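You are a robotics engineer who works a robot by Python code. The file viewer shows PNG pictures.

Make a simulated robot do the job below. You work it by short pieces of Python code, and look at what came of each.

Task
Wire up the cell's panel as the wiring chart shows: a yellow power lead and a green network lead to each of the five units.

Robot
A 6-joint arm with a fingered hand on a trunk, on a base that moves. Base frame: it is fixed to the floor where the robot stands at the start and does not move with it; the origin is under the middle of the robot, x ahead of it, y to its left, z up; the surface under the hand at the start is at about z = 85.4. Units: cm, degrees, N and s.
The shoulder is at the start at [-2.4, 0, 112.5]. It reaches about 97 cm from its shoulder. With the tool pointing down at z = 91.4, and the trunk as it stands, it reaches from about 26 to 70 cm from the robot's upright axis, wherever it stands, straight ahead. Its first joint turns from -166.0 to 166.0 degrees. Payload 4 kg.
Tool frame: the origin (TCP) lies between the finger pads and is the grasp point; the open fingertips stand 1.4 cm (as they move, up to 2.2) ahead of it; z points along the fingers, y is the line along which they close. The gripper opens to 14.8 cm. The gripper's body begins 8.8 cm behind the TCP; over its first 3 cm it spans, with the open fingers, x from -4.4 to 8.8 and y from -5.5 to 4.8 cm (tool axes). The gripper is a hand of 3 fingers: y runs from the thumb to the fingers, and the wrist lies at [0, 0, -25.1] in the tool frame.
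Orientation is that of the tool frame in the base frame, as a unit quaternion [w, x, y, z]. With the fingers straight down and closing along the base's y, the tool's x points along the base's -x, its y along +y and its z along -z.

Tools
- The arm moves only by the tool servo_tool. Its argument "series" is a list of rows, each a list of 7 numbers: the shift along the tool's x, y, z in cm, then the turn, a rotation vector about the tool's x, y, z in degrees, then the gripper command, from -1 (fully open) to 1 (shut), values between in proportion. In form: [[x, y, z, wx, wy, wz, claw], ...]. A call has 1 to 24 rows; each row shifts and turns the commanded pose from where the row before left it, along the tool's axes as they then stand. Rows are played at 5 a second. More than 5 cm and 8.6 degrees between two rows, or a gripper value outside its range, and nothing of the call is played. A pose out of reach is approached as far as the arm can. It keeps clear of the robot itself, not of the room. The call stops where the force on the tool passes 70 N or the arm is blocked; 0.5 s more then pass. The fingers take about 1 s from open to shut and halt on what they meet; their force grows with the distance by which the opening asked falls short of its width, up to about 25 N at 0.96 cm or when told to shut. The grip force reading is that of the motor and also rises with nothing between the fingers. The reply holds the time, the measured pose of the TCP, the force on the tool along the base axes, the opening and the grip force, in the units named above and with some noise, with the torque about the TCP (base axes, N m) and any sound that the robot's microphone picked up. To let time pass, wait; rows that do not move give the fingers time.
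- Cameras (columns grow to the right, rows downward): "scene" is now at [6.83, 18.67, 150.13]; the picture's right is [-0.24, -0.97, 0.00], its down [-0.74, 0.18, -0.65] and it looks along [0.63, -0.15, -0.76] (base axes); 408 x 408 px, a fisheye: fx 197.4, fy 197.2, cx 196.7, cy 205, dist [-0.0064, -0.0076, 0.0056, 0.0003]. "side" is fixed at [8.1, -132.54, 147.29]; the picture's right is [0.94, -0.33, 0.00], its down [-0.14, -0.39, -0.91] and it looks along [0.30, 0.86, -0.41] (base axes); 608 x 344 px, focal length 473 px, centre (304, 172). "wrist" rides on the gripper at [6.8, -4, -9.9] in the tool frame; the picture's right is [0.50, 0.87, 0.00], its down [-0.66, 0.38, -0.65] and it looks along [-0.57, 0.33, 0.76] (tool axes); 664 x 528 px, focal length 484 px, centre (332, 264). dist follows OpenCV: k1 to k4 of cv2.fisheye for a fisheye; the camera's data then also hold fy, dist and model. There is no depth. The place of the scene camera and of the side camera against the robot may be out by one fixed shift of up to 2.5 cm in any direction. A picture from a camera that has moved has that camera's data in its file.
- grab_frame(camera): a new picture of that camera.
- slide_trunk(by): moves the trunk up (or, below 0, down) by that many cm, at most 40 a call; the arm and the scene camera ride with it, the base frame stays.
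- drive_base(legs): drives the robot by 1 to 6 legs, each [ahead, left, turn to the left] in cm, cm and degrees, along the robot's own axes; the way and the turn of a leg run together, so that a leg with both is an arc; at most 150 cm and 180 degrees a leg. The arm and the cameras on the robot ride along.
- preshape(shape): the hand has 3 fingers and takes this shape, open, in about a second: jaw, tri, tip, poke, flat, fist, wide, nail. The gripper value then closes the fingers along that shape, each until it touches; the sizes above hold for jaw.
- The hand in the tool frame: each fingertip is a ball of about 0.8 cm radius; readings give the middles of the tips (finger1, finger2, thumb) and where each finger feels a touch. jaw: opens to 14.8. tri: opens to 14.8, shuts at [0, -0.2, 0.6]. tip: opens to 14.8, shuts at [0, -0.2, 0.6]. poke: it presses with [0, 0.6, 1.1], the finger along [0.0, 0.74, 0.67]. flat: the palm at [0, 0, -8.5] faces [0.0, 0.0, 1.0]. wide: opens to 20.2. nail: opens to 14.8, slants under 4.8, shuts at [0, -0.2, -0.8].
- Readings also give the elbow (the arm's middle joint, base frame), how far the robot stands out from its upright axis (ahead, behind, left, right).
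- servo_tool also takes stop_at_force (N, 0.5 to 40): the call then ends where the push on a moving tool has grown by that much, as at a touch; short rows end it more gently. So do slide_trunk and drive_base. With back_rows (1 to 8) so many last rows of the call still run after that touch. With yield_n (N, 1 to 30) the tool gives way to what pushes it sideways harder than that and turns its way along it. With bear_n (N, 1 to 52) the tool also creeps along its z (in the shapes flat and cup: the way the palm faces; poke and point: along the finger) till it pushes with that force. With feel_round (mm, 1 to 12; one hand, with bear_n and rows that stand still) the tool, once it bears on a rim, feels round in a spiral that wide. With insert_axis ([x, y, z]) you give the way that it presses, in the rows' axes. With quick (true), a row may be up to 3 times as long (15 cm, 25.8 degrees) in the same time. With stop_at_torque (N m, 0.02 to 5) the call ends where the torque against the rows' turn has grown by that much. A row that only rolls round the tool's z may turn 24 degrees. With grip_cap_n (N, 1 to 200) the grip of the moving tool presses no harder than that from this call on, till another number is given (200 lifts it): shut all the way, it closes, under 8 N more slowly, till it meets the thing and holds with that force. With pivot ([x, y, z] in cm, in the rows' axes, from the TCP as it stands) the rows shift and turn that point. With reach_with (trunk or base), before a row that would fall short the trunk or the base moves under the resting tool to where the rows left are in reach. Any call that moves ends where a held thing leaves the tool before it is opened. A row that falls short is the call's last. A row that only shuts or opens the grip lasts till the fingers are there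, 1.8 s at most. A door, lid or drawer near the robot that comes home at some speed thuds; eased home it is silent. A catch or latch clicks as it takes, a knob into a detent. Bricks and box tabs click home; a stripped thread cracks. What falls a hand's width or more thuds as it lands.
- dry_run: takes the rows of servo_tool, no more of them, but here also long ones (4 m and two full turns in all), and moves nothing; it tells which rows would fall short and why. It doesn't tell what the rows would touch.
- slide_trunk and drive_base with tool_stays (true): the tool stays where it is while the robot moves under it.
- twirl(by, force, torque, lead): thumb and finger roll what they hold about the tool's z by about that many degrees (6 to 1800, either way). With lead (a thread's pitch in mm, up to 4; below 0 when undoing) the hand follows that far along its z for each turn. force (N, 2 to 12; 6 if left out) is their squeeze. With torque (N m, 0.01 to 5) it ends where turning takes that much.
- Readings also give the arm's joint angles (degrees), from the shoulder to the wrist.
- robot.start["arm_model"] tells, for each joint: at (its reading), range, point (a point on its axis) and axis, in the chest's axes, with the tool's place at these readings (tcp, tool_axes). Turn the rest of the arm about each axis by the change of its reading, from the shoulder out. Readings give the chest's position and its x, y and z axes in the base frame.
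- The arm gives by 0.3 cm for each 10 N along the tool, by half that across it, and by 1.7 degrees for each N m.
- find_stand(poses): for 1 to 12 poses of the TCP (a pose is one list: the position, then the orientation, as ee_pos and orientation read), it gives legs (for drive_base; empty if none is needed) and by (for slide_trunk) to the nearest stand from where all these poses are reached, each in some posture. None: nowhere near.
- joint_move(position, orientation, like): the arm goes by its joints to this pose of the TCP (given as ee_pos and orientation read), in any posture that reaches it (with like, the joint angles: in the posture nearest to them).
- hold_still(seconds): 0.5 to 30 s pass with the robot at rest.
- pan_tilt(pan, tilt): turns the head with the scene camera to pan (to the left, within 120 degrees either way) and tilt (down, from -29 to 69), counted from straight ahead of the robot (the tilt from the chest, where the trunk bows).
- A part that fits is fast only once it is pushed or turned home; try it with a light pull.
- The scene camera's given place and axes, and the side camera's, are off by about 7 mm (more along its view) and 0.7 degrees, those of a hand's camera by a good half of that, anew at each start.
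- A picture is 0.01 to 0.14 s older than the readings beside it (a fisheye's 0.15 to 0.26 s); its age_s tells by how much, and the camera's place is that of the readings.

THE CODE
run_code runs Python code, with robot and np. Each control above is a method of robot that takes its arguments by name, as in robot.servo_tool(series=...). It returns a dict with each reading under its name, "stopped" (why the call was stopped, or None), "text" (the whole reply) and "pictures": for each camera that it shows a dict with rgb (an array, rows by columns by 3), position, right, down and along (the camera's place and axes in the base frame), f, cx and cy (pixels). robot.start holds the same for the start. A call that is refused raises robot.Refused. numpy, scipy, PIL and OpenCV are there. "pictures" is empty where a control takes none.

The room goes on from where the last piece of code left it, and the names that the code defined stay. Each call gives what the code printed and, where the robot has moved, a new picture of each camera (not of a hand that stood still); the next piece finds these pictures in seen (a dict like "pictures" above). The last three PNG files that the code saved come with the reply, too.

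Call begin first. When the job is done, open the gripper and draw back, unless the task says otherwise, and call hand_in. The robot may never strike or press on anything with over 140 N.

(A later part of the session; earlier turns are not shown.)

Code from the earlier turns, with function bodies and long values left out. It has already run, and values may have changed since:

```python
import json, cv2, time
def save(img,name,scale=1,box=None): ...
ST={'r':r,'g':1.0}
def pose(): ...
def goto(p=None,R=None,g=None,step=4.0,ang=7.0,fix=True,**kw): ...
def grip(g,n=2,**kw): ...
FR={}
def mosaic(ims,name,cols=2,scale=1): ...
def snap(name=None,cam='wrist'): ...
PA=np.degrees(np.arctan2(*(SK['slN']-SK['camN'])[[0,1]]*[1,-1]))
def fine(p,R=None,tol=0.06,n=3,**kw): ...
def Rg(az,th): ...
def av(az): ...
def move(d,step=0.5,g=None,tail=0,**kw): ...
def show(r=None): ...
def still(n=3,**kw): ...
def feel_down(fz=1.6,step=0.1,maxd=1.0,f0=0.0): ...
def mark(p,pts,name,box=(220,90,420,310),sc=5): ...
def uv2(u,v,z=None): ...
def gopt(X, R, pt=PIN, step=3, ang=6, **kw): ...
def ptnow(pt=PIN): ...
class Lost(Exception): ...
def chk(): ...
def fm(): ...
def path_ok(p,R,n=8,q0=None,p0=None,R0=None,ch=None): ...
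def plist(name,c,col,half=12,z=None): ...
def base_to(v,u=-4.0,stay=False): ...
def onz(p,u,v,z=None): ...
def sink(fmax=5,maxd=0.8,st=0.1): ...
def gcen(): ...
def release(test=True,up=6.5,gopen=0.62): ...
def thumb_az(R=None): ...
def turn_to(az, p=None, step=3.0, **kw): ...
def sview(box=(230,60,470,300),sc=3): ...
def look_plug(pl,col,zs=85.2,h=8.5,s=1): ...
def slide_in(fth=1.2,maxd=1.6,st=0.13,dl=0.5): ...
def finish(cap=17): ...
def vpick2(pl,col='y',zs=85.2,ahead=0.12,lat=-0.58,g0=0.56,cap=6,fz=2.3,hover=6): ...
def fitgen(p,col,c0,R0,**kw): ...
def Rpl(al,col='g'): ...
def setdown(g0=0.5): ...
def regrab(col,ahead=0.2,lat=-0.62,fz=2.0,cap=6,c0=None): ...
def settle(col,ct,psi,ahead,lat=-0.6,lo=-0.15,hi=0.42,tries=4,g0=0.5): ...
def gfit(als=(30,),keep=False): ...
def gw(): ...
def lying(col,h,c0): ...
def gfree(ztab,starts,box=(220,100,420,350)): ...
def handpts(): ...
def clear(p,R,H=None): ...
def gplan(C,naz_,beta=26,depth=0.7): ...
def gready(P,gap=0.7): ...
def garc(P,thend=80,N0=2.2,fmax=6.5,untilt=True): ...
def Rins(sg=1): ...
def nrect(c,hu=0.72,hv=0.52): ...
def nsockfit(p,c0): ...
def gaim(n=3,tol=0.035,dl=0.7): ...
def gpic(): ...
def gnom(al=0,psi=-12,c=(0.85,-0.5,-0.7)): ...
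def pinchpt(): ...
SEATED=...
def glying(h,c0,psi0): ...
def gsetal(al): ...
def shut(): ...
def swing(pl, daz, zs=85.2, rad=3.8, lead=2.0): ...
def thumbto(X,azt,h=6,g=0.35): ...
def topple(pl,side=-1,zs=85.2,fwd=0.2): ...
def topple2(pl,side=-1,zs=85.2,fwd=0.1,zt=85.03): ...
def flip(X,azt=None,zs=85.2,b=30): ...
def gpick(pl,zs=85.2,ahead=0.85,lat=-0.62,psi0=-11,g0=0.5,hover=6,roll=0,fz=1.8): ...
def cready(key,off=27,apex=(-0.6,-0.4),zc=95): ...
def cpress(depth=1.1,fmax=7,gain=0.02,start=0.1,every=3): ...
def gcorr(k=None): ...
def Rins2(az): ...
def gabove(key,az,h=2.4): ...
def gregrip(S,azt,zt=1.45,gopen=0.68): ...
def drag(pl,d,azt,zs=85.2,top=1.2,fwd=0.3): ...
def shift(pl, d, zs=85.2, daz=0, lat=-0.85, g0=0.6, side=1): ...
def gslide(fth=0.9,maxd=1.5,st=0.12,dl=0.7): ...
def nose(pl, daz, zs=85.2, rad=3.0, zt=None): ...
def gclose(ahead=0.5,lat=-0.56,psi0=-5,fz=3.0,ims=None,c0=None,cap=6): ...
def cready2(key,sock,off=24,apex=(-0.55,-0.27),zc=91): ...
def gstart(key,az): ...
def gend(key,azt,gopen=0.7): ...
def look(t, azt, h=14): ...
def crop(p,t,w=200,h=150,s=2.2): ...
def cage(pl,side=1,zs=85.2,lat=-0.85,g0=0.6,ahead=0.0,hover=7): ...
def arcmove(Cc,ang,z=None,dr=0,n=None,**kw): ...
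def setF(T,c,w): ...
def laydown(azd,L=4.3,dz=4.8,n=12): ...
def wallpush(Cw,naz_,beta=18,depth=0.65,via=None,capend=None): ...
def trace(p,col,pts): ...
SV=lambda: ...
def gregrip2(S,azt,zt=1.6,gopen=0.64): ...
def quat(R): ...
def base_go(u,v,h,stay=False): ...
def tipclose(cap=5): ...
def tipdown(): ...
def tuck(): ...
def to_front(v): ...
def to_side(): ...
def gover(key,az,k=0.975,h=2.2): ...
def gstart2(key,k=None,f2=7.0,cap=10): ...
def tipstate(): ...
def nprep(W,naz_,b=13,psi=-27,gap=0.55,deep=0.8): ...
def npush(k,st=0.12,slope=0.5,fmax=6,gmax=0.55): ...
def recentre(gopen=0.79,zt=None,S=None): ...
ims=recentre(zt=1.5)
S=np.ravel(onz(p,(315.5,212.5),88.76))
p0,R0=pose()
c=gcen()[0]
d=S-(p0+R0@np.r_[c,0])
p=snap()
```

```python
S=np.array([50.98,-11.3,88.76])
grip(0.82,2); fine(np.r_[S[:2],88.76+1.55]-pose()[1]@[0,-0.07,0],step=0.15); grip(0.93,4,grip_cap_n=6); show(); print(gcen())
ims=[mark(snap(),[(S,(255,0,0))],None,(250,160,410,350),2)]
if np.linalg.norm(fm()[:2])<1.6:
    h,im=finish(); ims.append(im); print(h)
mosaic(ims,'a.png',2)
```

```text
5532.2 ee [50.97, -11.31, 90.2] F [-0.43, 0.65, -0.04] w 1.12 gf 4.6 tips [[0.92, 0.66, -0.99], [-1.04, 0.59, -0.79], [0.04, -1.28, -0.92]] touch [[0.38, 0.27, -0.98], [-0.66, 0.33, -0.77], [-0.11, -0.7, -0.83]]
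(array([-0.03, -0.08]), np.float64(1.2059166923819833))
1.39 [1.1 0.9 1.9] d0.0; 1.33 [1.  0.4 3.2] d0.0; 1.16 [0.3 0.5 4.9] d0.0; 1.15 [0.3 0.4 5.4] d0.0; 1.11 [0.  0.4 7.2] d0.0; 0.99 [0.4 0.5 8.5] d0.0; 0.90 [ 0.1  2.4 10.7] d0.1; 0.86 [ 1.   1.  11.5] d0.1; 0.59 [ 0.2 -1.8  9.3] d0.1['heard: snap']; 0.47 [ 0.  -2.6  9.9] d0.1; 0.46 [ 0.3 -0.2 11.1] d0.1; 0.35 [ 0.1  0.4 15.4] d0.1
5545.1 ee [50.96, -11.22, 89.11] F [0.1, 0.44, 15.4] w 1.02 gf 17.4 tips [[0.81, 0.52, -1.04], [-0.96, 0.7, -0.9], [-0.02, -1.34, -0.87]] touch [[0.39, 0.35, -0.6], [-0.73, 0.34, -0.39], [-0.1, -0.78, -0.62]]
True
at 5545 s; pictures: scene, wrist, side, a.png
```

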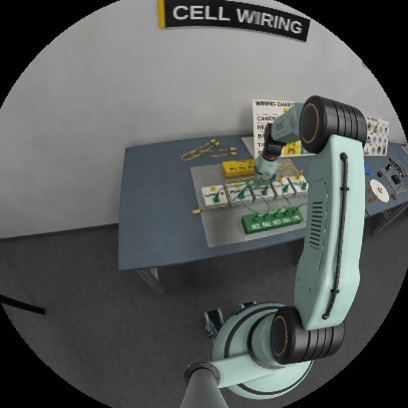

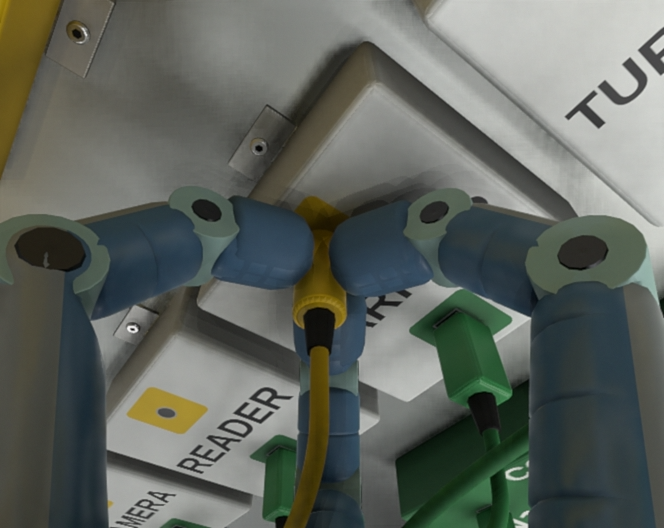

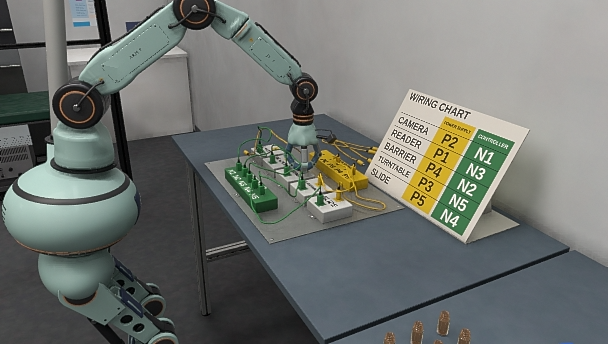

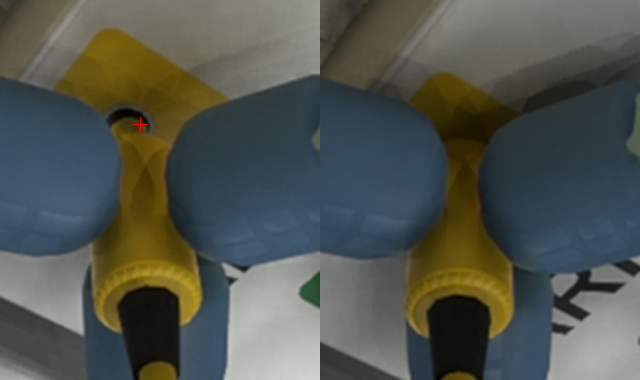

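```python
ok=release(up=7,gopen=0.6); print(ok)
if ok: SEATED.append('baP')
a=snap()['rgb']; grip(0.4,3); r=move([0,0,9],1.0,stop_at_force=1.5,tail=2); 
save(a,'a.png'); save(sview((200,100,380,230),5),'b.png')
s=snap(None,'scene'); save(cv2.resize(s['rgb'][130:260,150:310],None,fx=5,fy=5,interpolation=cv2.INTER_CUBIC),'c.png'); show()
```

```text
pull 0.77 [-0.31  0.42 -3.46]
5560.3 ee [50.94, -11.17, 96.64] F [-0.38, 0.36, -0.02] w 2.91 gf 0.0 tips [[2.04, 1.1, -0.76], [-2.0, 1.12, -0.78], [-0.01, -2.28, -0.85]] touch None
True
5565.5 ee [50.83, -11.26, 105.53] F [0.19, -0.33, 0.06] w 4.66 gf 0.1 tips [[2.52, 1.49, -0.84], [-2.61, 1.62, -0.78], [0.02, -3.01, -0.71]] touch None
at 5566 s; pictures: scene, wrist, side, a.png, b.png, c.png
```

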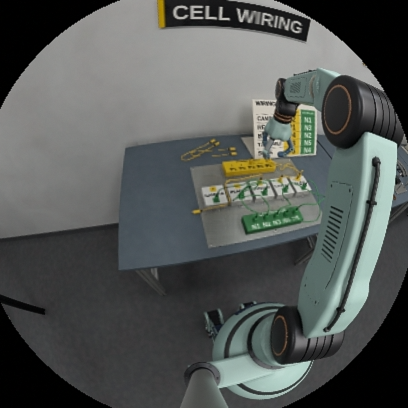

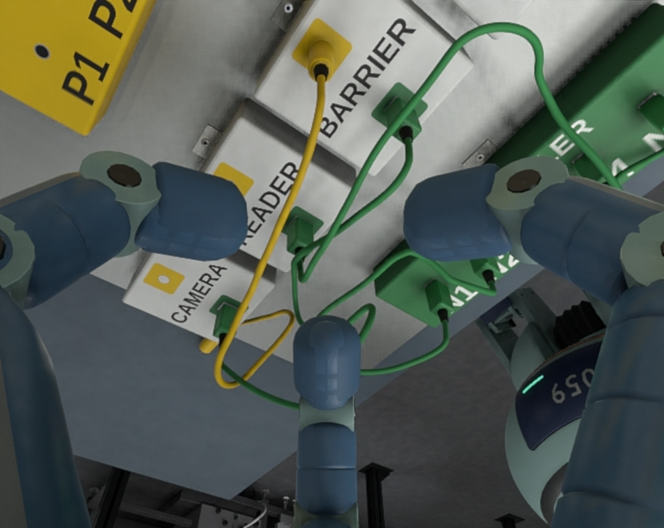

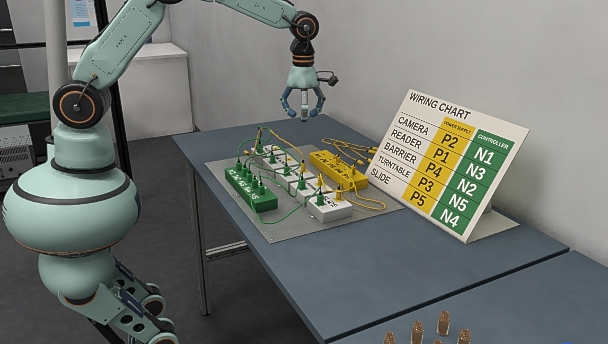

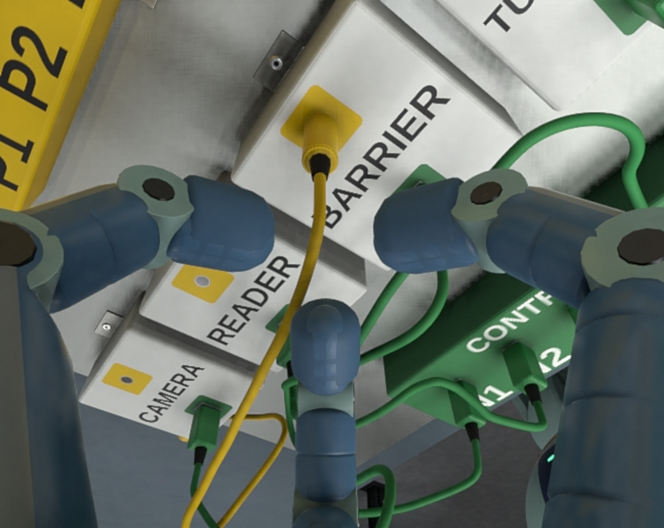

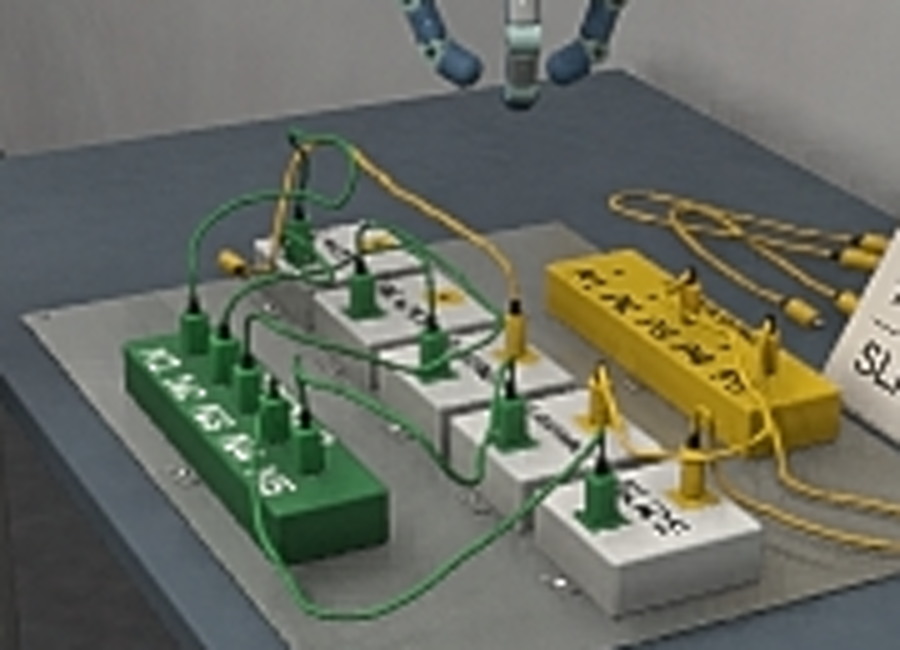

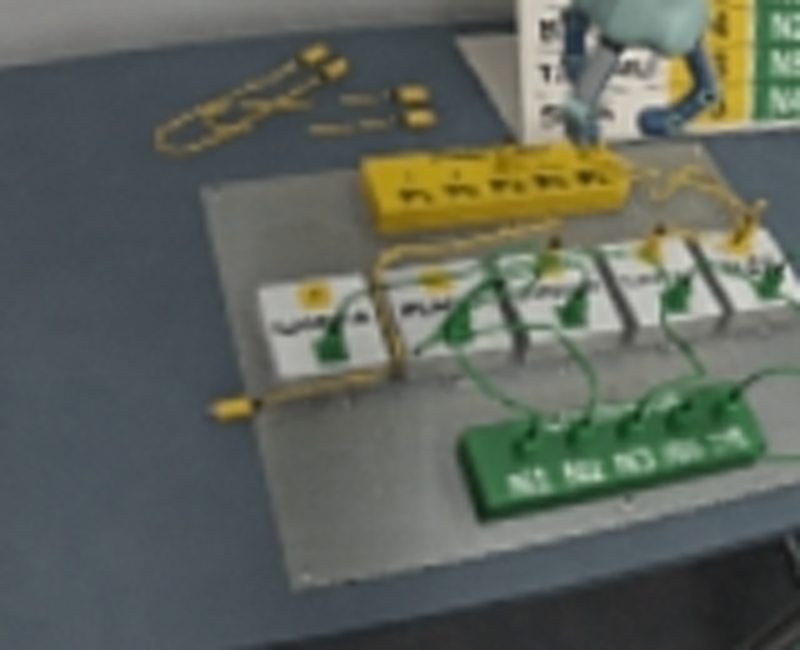

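```python
move([0,0,3],1.5); base_to(14)
p=look(uv2(41,3,89),PA+150,17); FR['c1']=p; save(p['rgb'],'a.png')
p=look(uv2(41,5,88),PA+215,18); FR['c2']=p; save(p['rgb'],'b.png')
Y=plist('c2',uv2(40,10,85.9),'y',half=8)
```

```text
base None [-3.91 14.34] 7.4 [48.8, 4.98, 108.49]
  plug [41.58 10.36] az 101.8 2.77 1.53
at 5577 s; pictures: scene, wrist, side, a.png, b.png
```

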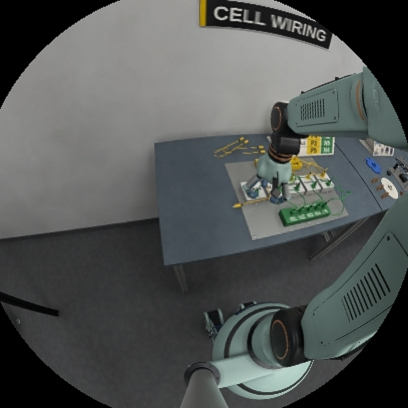

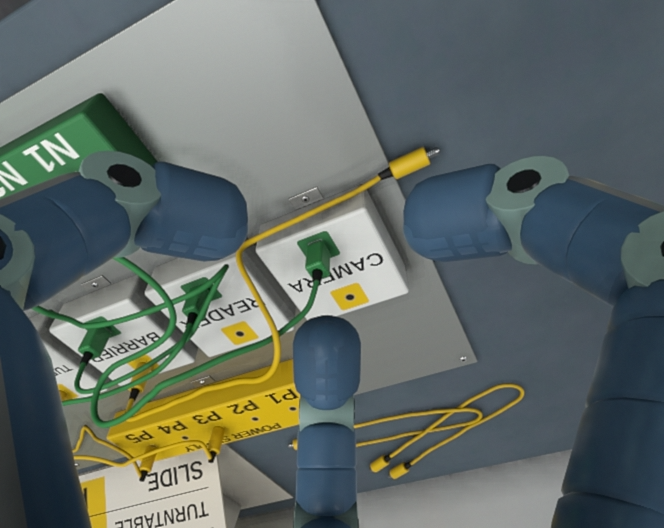

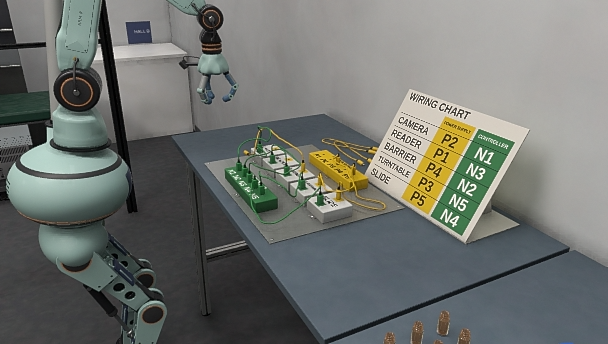

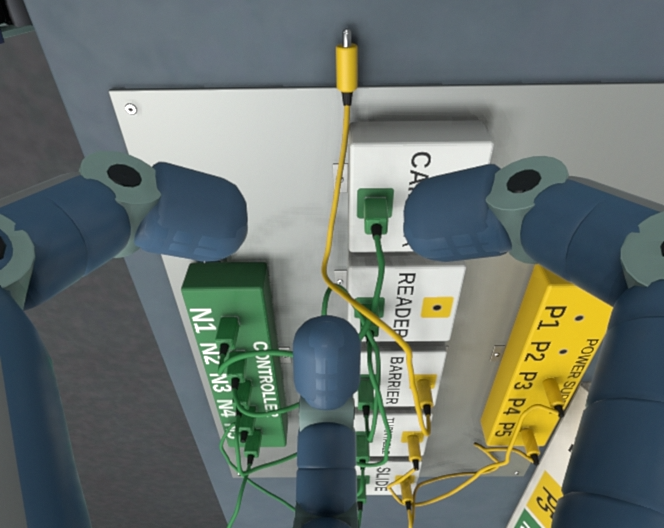

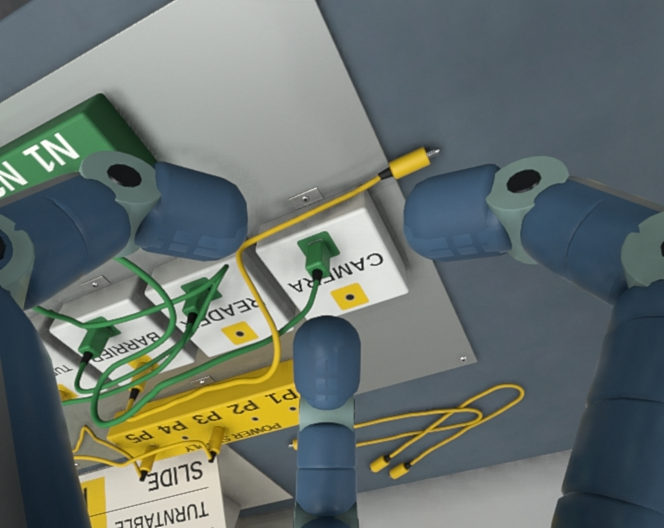

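```python
A=Y[0]; base_to(27)
print(path_ok(A['c']+[0,0,1],Rg(A['az']-90,0))[0])
goto(uv2(41,14,101),step=3)
ims=cage(A,-1,zs=85.5,lat=-0.8,ahead=-0.3); mosaic(ims,'a.png',2); show()
```

```text
base None [-4.24 26.63] 7.8 [28.27, 25.82, 105.77]
-34.619036474402066
goto err 0.3612137850725594 0.34744491794040616
5597.7 ee [38.96, 15.74, 88.8] F [0.2, 0.0, -1.6] w 3.01 gf 0.0 tips [[1.9, 1.04, 0.59], [-2.03, 1.08, 0.55], [-0.02, -2.27, 0.68]] touch None
touch True -0.010000000000005116 [[1.72, 1.21, 1.52], None, None]
5603.4 ee [38.96, 15.8, 86.89] F [0.07, -0.29, 2.32] w 2.98 gf 0.1 tips [[1.9, 1.04, 0.59], [-2.03, 1.08, 0.55], [-0.02, -2.27, 0.68]] touch [[1.72, 1.21, 1.52], None, None]
at 5603 s; pictures: scene, wrist, side, a.png
```

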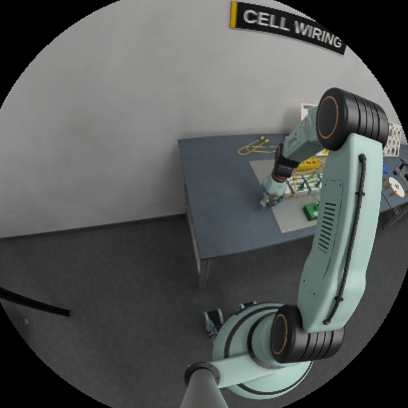

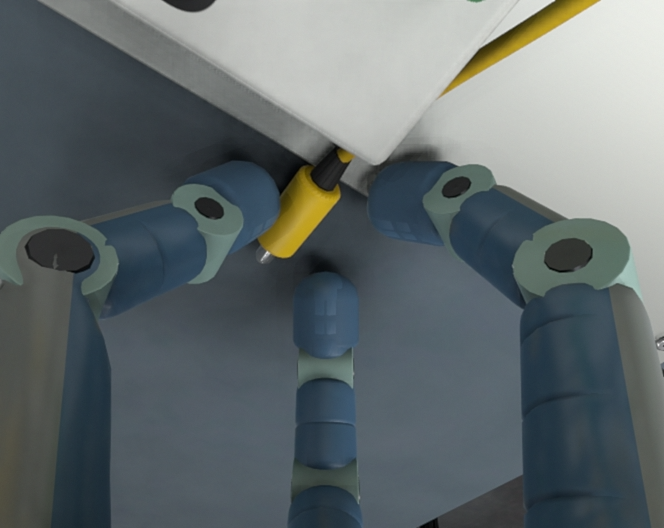

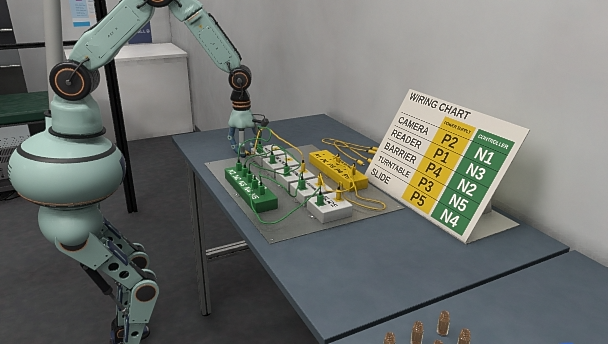

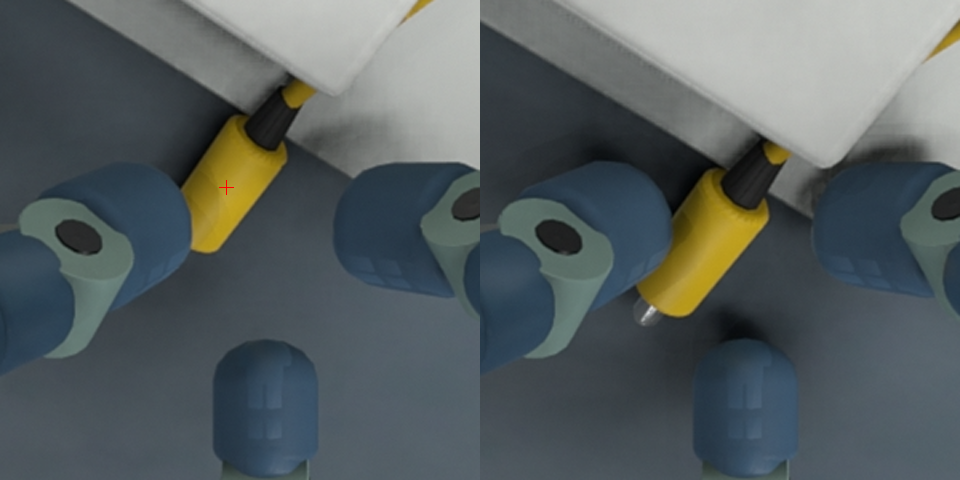

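```python
move([0,0,0.08],0.08); grip(0.7,2); grip(0.9,4,grip_cap_n=4); show(); ims=[mark(snap(),[],None,(160,60,460,360),1.4)]
r=move(av(PA+85)*4.8+[0,0,-0.1],0.4,stop_at_force=3.5,tail=2); show(); ims.append(mark(snap(),[],None,(160,60,460,360),1.4))
grip(0.75,2); grip(0.55,3); move([0,0,9],1.0,tail=2,stop_at_force=2); ims.append(mark(snap(),[],None,(160,0,460,300),1.4)); mosaic(ims,'a.png',3)
Y=plist(snap('x') and 'x',uv2(42,15,85.9),'y',half=6)
```

```text
5606.6 ee [38.96, 15.82, 86.9] F [0.13, -0.12, 1.91] w 1.21 gf 3.9 tips [[0.87, 0.67, 0.47], [-0.87, 0.66, 0.5], [0.08, -1.42, 0.59]] touch [[0.92, 0.2, 1.24], [-0.93, 0.23, 1.23], [-0.07, -0.92, 0.9]]
5609.8 ee [38.59, 20.58, 86.9] F [-0.2, -1.27, 3.05] w 1.16 gf 3.8 tips [[0.8, 0.73, 0.46], [-0.7, 0.73, 0.45], [0.08, -1.42, 0.59]] touch [[0.86, 0.23, 1.13], [-0.69, 0.14, 1.23], [0.02, -0.87, 0.9]]
at 5616 s; pictures: scene, wrist, side, a.png
```

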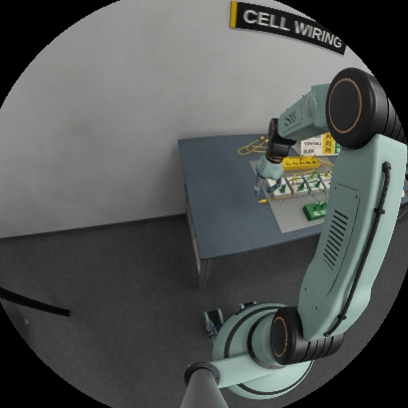

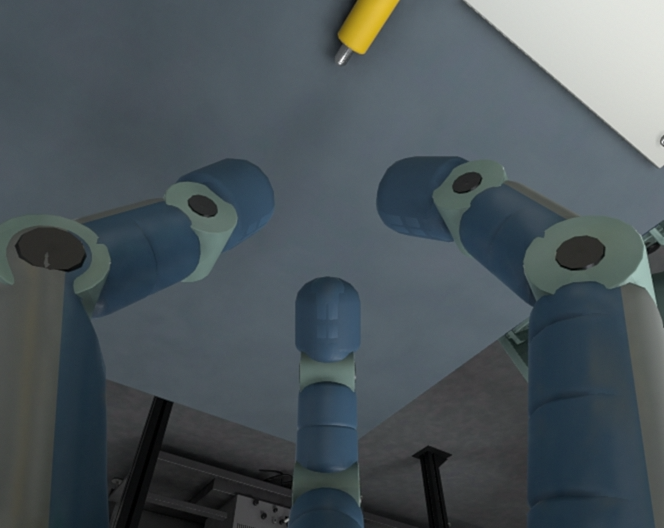

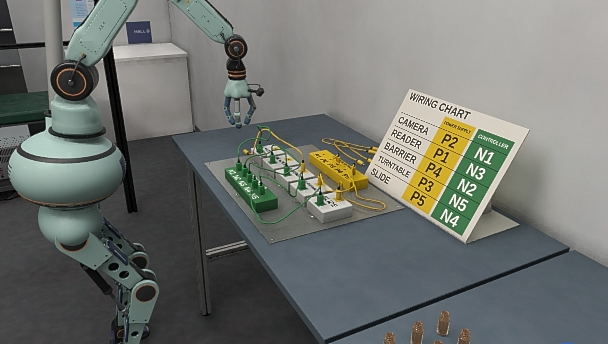

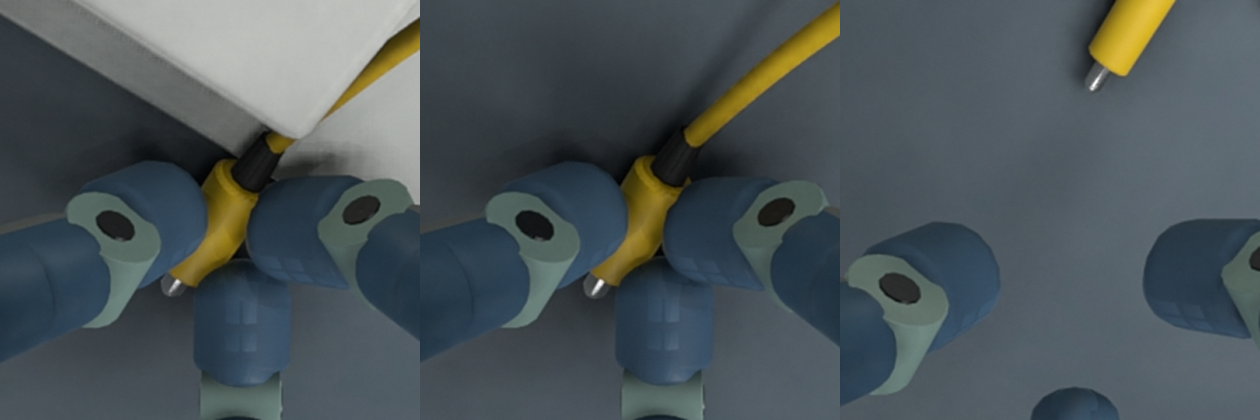

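```python
move([0,0,5],2); goto(uv2(41,18,101),step=3); base_to(16)
A=dict(c=uv2(41.5,14,85.87),az=PA+92)
turn_to(PA+182,uv2(42,15,100))
try: q=look_plug(A,'y',85.2)
except Lost as e: print(e)
Y=plist('lk',uv2(42,14,85.9),'y',half=6)
```

```text
base None [-4.06 16.27] 7.4 [39.93, 12.88, 101.1]
plug not seen
  plug [41.94 11.3 ] az 100.4 2.83 1.33
at 5631 s; pictures: scene, wrist, side, a.png
```

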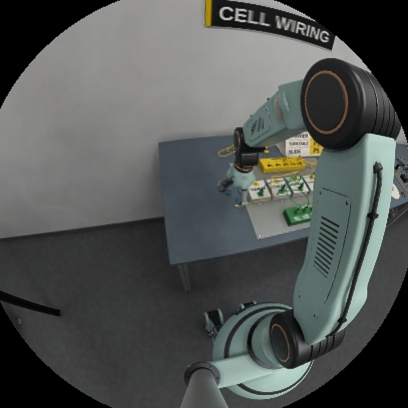

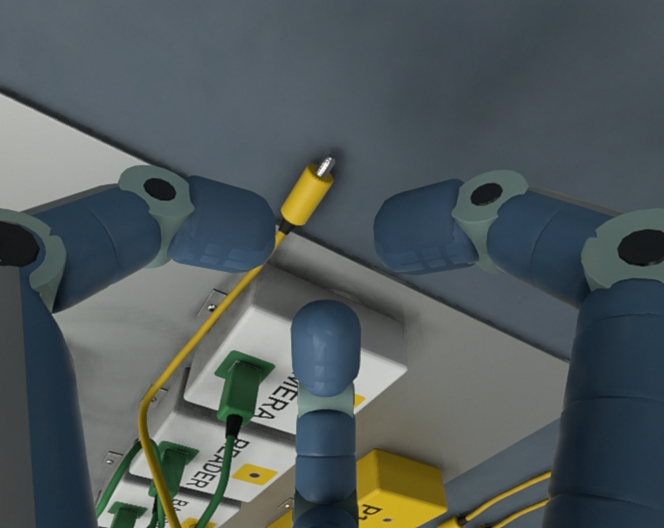

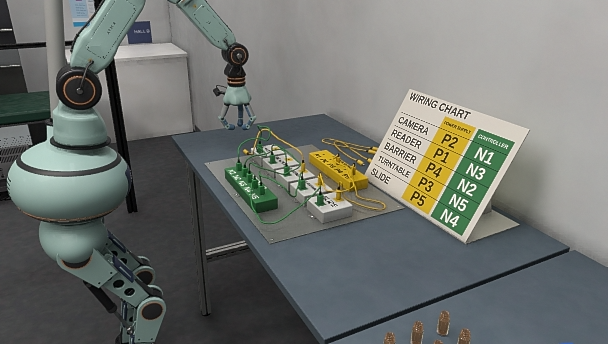

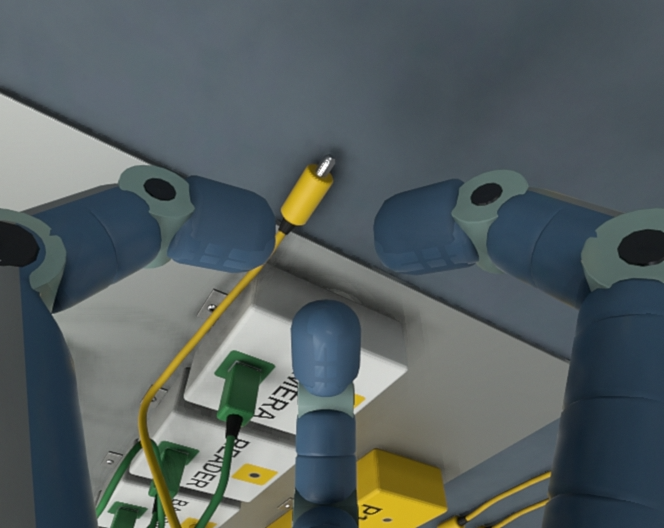

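```python
A=dict(Y[0]); A['az']+=15
ims=cage(A,1,zs=85.2,lat=-0.75,ahead=-0.15); mosaic(ims,'a.png',2); show()
```

```text
5641.2 ee [40.41, 17.14, 88.56] F [-0.3, -0.8, -0.1] w 2.83 gf 0.1 tips [[1.91, 1.1, 0.59], [-1.87, 1.14, 0.64], [-0.01, -2.2, 0.62]] touch None
touch True 0.01999999999999602 [[1.91, 0.9, 1.5], [-1.92, 0.99, 1.48], [0.0, -2.36, 1.53]]
5647.5 ee [40.46, 17.26, 86.62] F [0.3, -0.15, 3.9] w 3.08 gf 0.0 tips [[1.91, 1.1, 0.59], [-2.01, 1.07, 0.58], [-0.01, -2.2, 0.62]] touch [[1.91, 0.9, 1.5], [-1.92, 0.99, 1.48], [0.0, -2.36, 1.53]]
at 5648 s; pictures: scene, wrist, side, a.png
```

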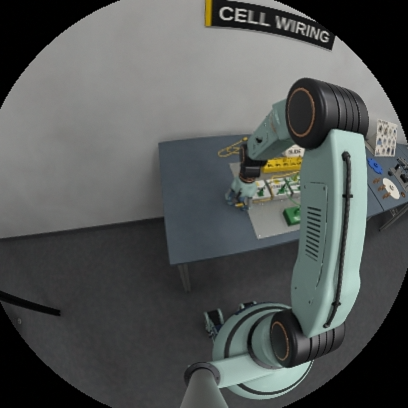

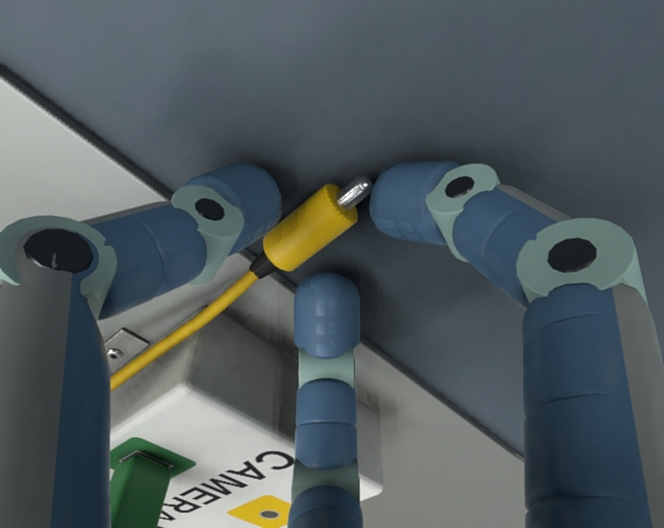

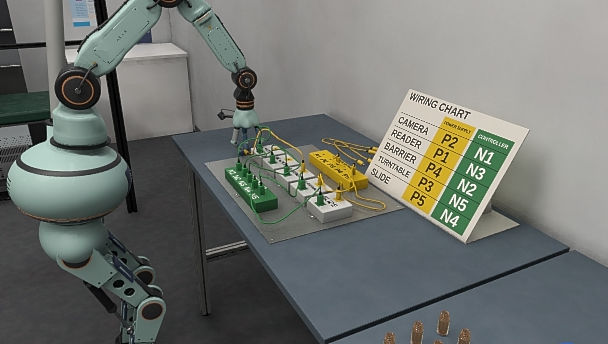

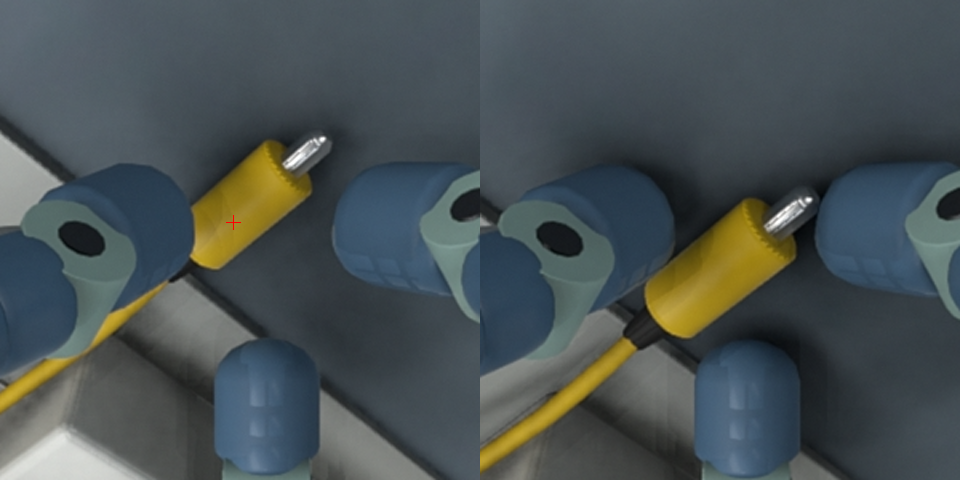

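```python
move([0,0,0.15],0.15); p0,R0=pose()
goto(p0+R0@[-0.25,0.1,0],Rg(thumb_az()-12,0),step=0.1,ang=3,stop_at_force=3); im0=mark(snap(),[],None,(160,60,460,360),1.6)
move([0,0,-0.1],0.1)
im=tipclose(); mosaic([im0,im],'a.png',2); show()
```

```text
5653.4 ee [40.67, 17.17, 86.58] F [-0.23, 0.79, 0.24] w 1.47 gf 5.0 tips [[1.35, 0.88, 0.64], [-1.14, 0.7, 0.53], [0.02, -1.65, 0.58]] touch [[1.09, 0.27, 0.64], [-1.02, 0.07, 0.77], [-0.08, -1.01, 0.66]]
5654.5 ee [40.54, 17.13, 87.36] F [0.07, 0.29, -0.05] w 1.46 gf 4.6 tips [[1.3, 0.79, 0.57], [-1.14, 0.7, 0.53], [0.02, -1.65, 0.58]] touch [[1.05, 0.29, 0.67], [-1.07, 0.1, 0.66], [-0.13, -1.09, 0.73]]
at 5655 s; pictures: scene, wrist, side, a.png
```

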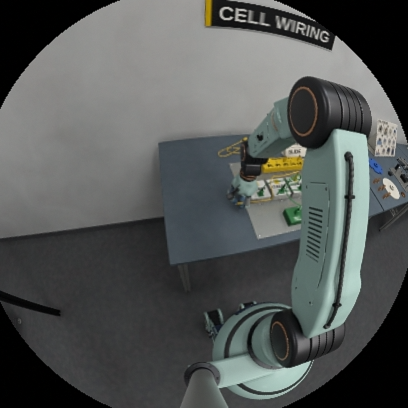

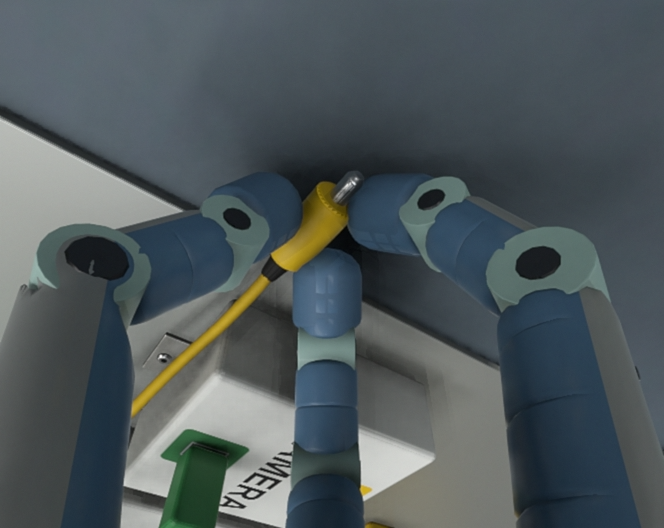

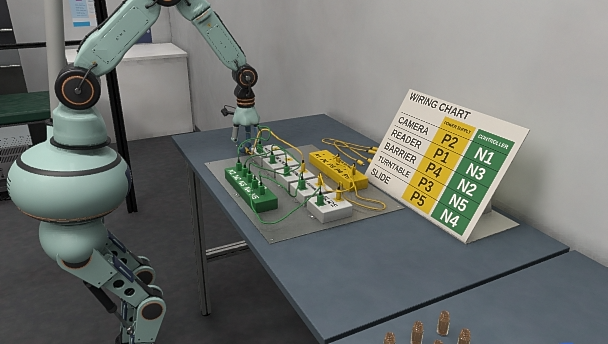

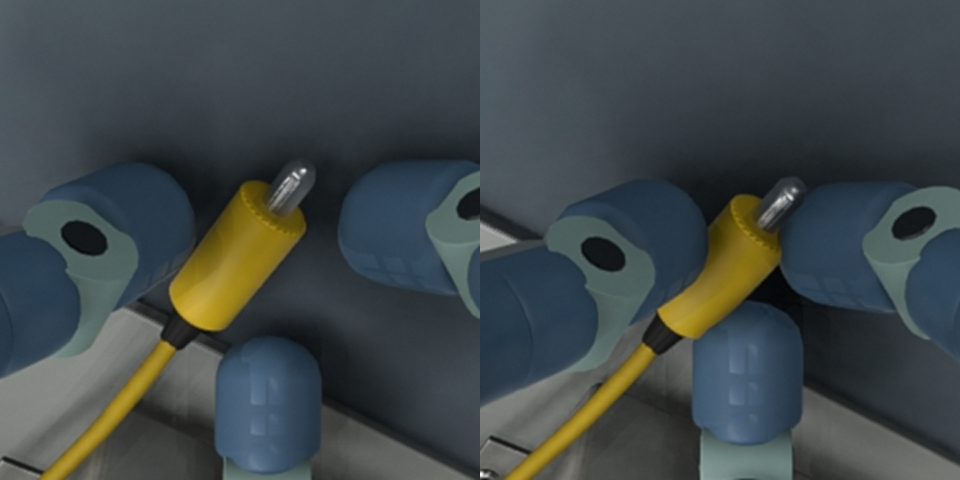

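```python
ims=[]
for u,v,z,a in [(41.5,12.5,95,185),(42,11.5,104,180),(50,11,105,175),(56,11,103,170)]:
    r=goto(uv2(u,v,z),Rg(PA+a,0),step=1.0,stop_at_force=2); chk(); print(np.round(r['contact_force'],1))
    ims.append(sview((210,70,350,190),3.4))
    if r['stopped']: break
mosaic(ims,'a.png',2)
```

```text
[ 0.5 -0.7 -0.3]
[ 0.1  0.9 -0.7]
goto err 0.304263774473845 0.12770148665976258
[ 0.6  0.1 -0.2]
[ 0.   0.5 -0.9]
at 5669 s; pictures: scene, wrist, side, a.png
```

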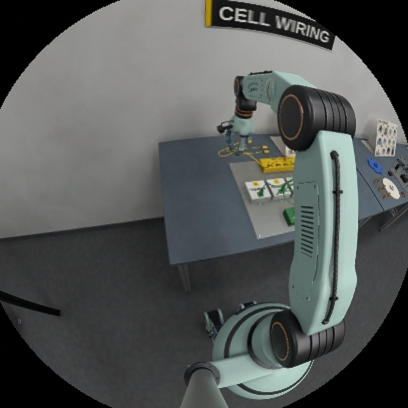

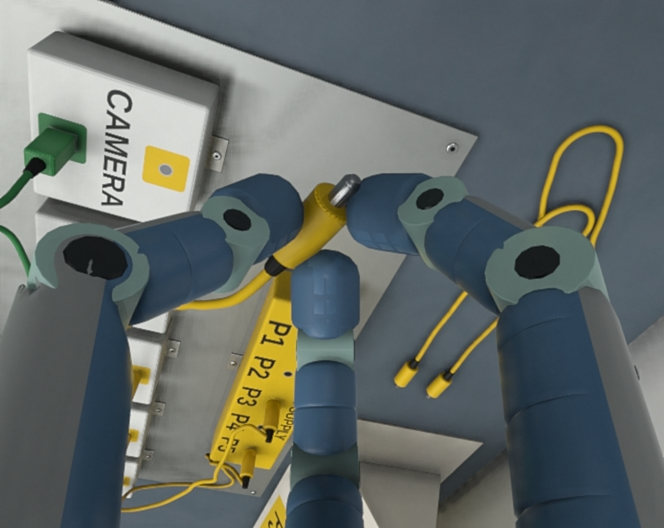

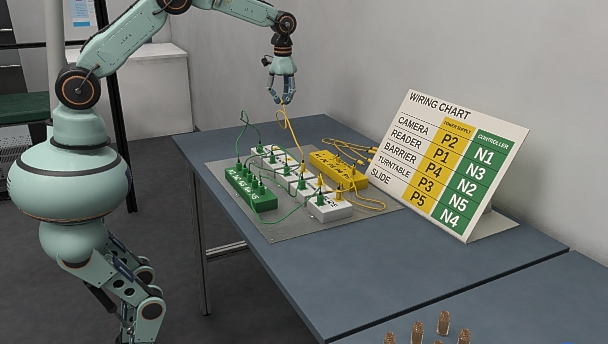

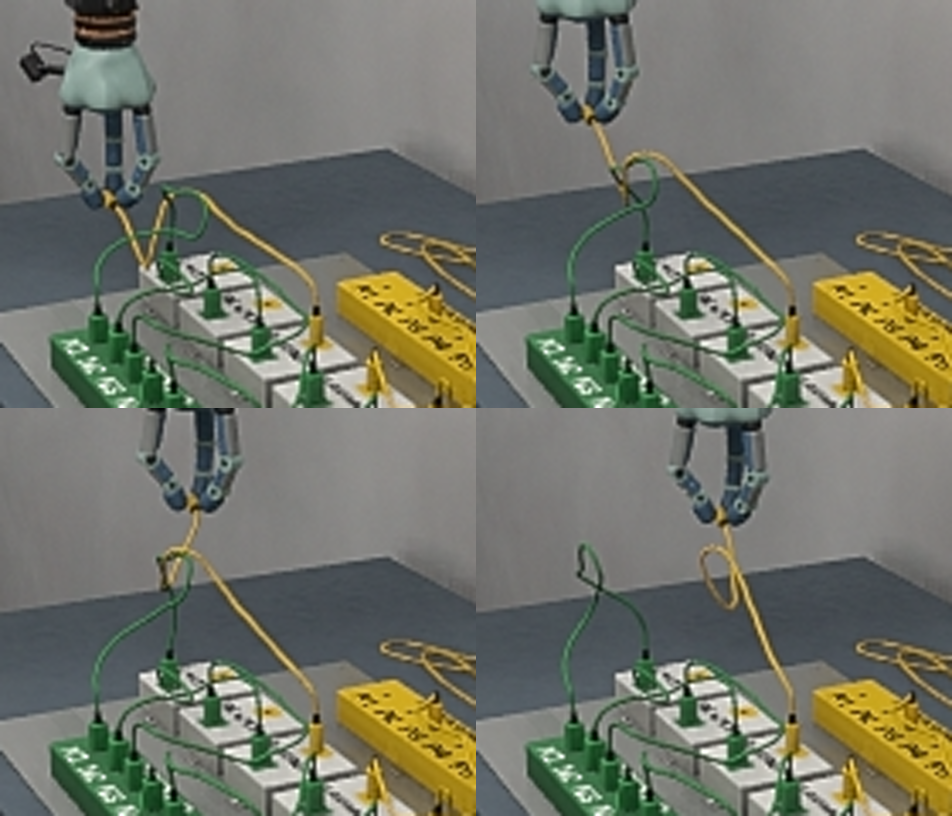

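```python
r=goto(uv2(56.5,15.5,92),Rg(PA+172,0),step=1.0,stop_at_force=2); chk(); print(np.round(r['contact_force'],1))
r=goto(uv2(56.5,15.5,87.3),Rg(PA+172,0),step=0.8,stop_at_force=2); chk(); print(np.round(r['contact_force'],1))
tipdown()
A=dict(c=uv2(56,14,85.87),az=PA+82)
try: q=look_plug(A,'y',85.2)
except Lost as e: print(e)
Y=plist('lk',uv2(56,13,85.9),'y',half=7); save(sview((210,90,350,190),5),'b.png')
```

```text
[ 0.  -0.5  0.6]
[-0.1  0.3  0.8]
plug [56.09 12.98] az 83.9 2.82 1.35 moved [ 0.23 -1.  ]
  plug [56.08 12.99] az 84.2 2.81 1.35
at 5689 s; pictures: scene, wrist, side, b.png
```

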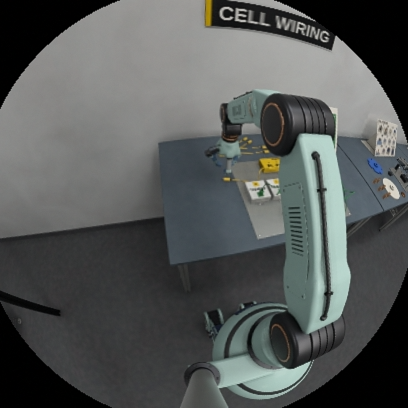

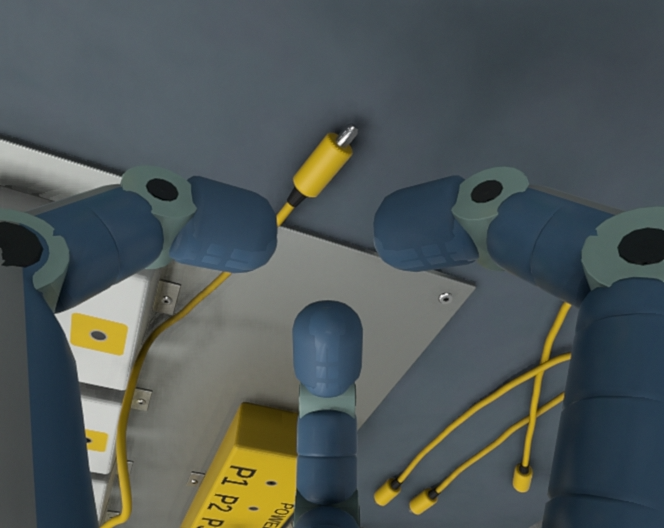

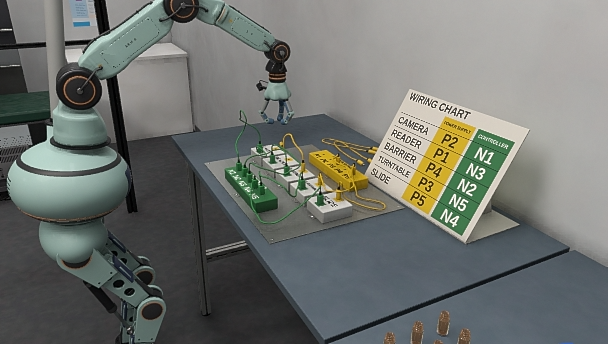

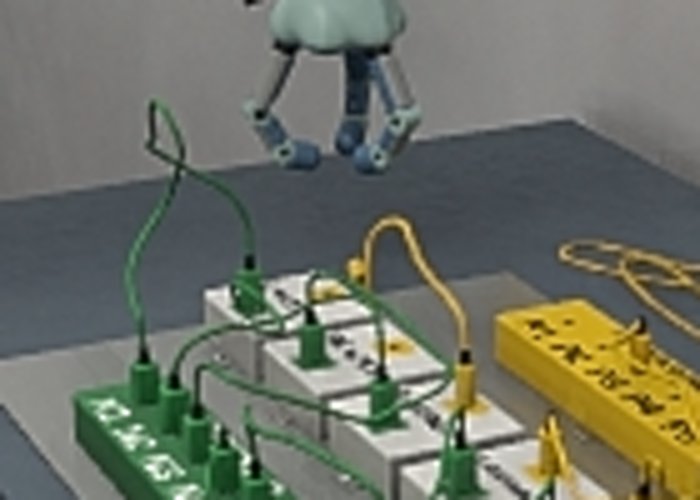

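```python
vpick2(q,'y',85.2,ahead=0.15,lat=-0.58,g0=0.56)
```

```text
touch at 84.98 [None, [-2.26, 1.27, -0.16], None]
lying c [ 0.39 -0.6  -0.44] psi 0.8 k 0.955 rms 0.18
lying c [ 0.13 -0.58 -0.44] psi 0.9 k 0.960 rms 0.19
5706.1 ee [54.54, 20.35, 84.87] F [-0.19, -0.16, 1.89] w 1.75 gf 6.0 tips [[1.44, 0.79, -0.89], [-1.19, 0.66, -1.01], [0.02, -1.74, -0.93]] touch [[1.12, 0.27, -0.81], [-1.13, 0.08, -0.71], [-0.01, -1.27, -0.74]]
5708.1 ee [54.53, 20.23, 85.56] F [-0.19, -0.18, 0.59] w 1.65 gf 4.5 tips [[1.44, 0.79, -0.89], [-1.21, 0.7, -0.85], [0.04, -1.67, -0.8]] touch [[1.06, 0.19, -0.84], [-1.18, 0.08, -0.67], [0.0, -1.08, -0.8]]
lying c [ 0.   -0.54 -0.74] psi 5.2 k 0.974 rms 0.26
at 5708 s; pictures: scene, wrist, side, pick.png
```

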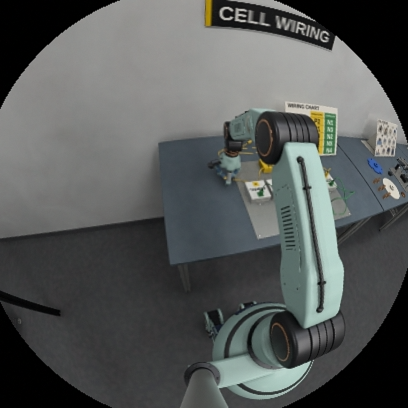

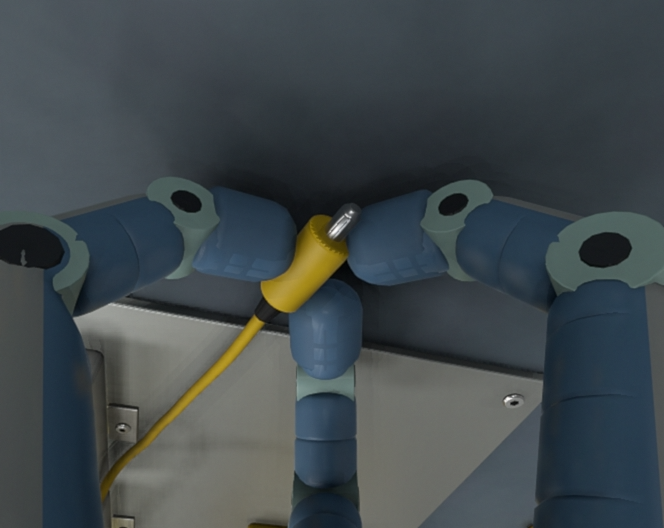

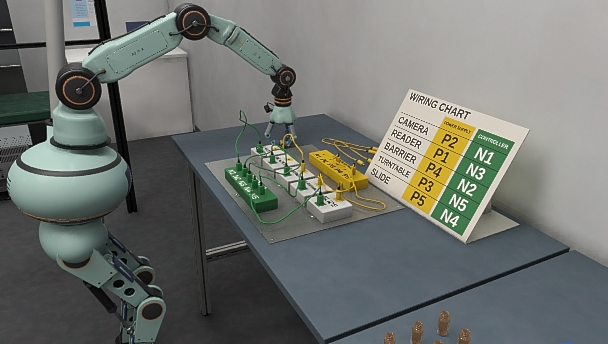

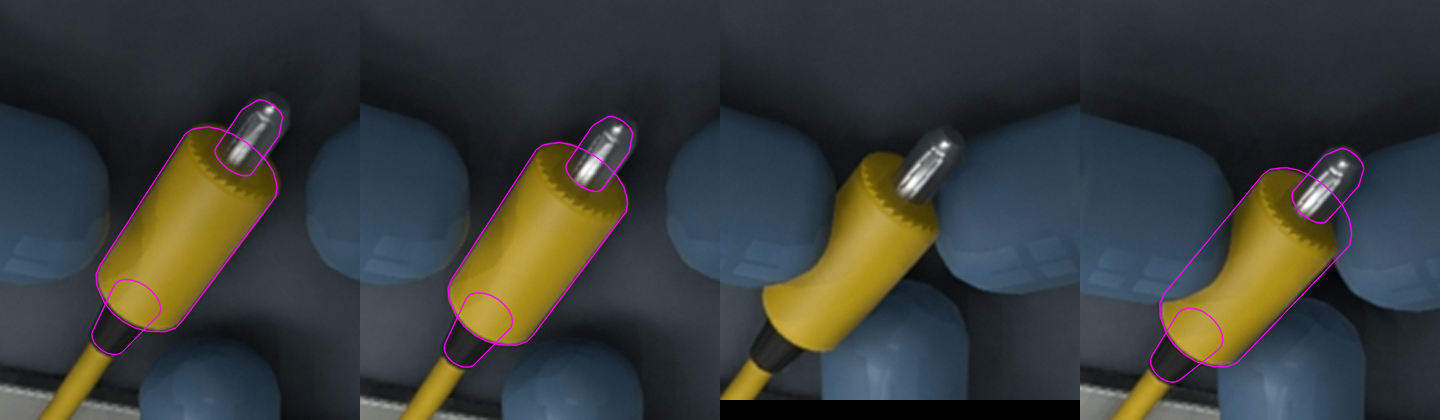

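```python
move(av(PA+85)*3.2,0.6); chk(); ok,f=feel_down(0.9,0.15,1.0); move([0,0,0.12],0.12); grip(0.75,2); grip(0.56,3); still(3); move([0,0,6],1.0,tail=2)
A=dict(c=uv2(56.3,15,85.87),az=PA+80)
try: q=look_plug(A,'y',85.2)
except Lost as e: print(e)
Y=plist('lk',uv2(56,14,85.9),'y',half=7)
if len(Y)==1 and abs(Y[0]['az']-87)<20:
    vpick2(Y[0],'y',85.2,ahead=0.25,lat=-0.58,g0=0.56)
```

```text
plug not seen
  plug [55.74 12.92] az 86.1 2.82 1.33
touch at 85.07 [None, [-3.04, 1.62, -0.34], None]
lying c [ 0.48 -0.42 -0.44] psi 0.8 k 0.955 rms 0.19
lying c [ 0.25 -0.56 -0.44] psi 0.7 k 0.957 rms 0.19
5741.5 ee [54.31, 20.14, 84.97] F [-0.35, 0.09, 1.8] w 1.71 gf 5.8 tips [[1.18, 0.71, -0.89], [-1.29, 0.89, -0.87], [0.0, -1.72, -0.89]] touch [[1.13, 0.1, -0.82], [-0.98, 0.39, -0.68], [0.01, -1.15, -0.71]]
5743.5 ee [54.3, 20.13, 85.64] F [-0.52, -0.21, -0.16] w 1.73 gf 4.5 tips [[1.18, 0.71, -0.89], [-1.29, 0.89, -0.87], [-0.03, -1.63, -0.9]] touch [[1.15, -0.03, -0.81], [-0.88, 0.36, -0.97], [0.16, -1.07, -0.95]]
lying c [ 0.27 -0.5  -0.74] psi -6.1 k 0.981 rms 0.27
at 5744 s; pictures: scene, wrist, side, a.png, pick.png
```

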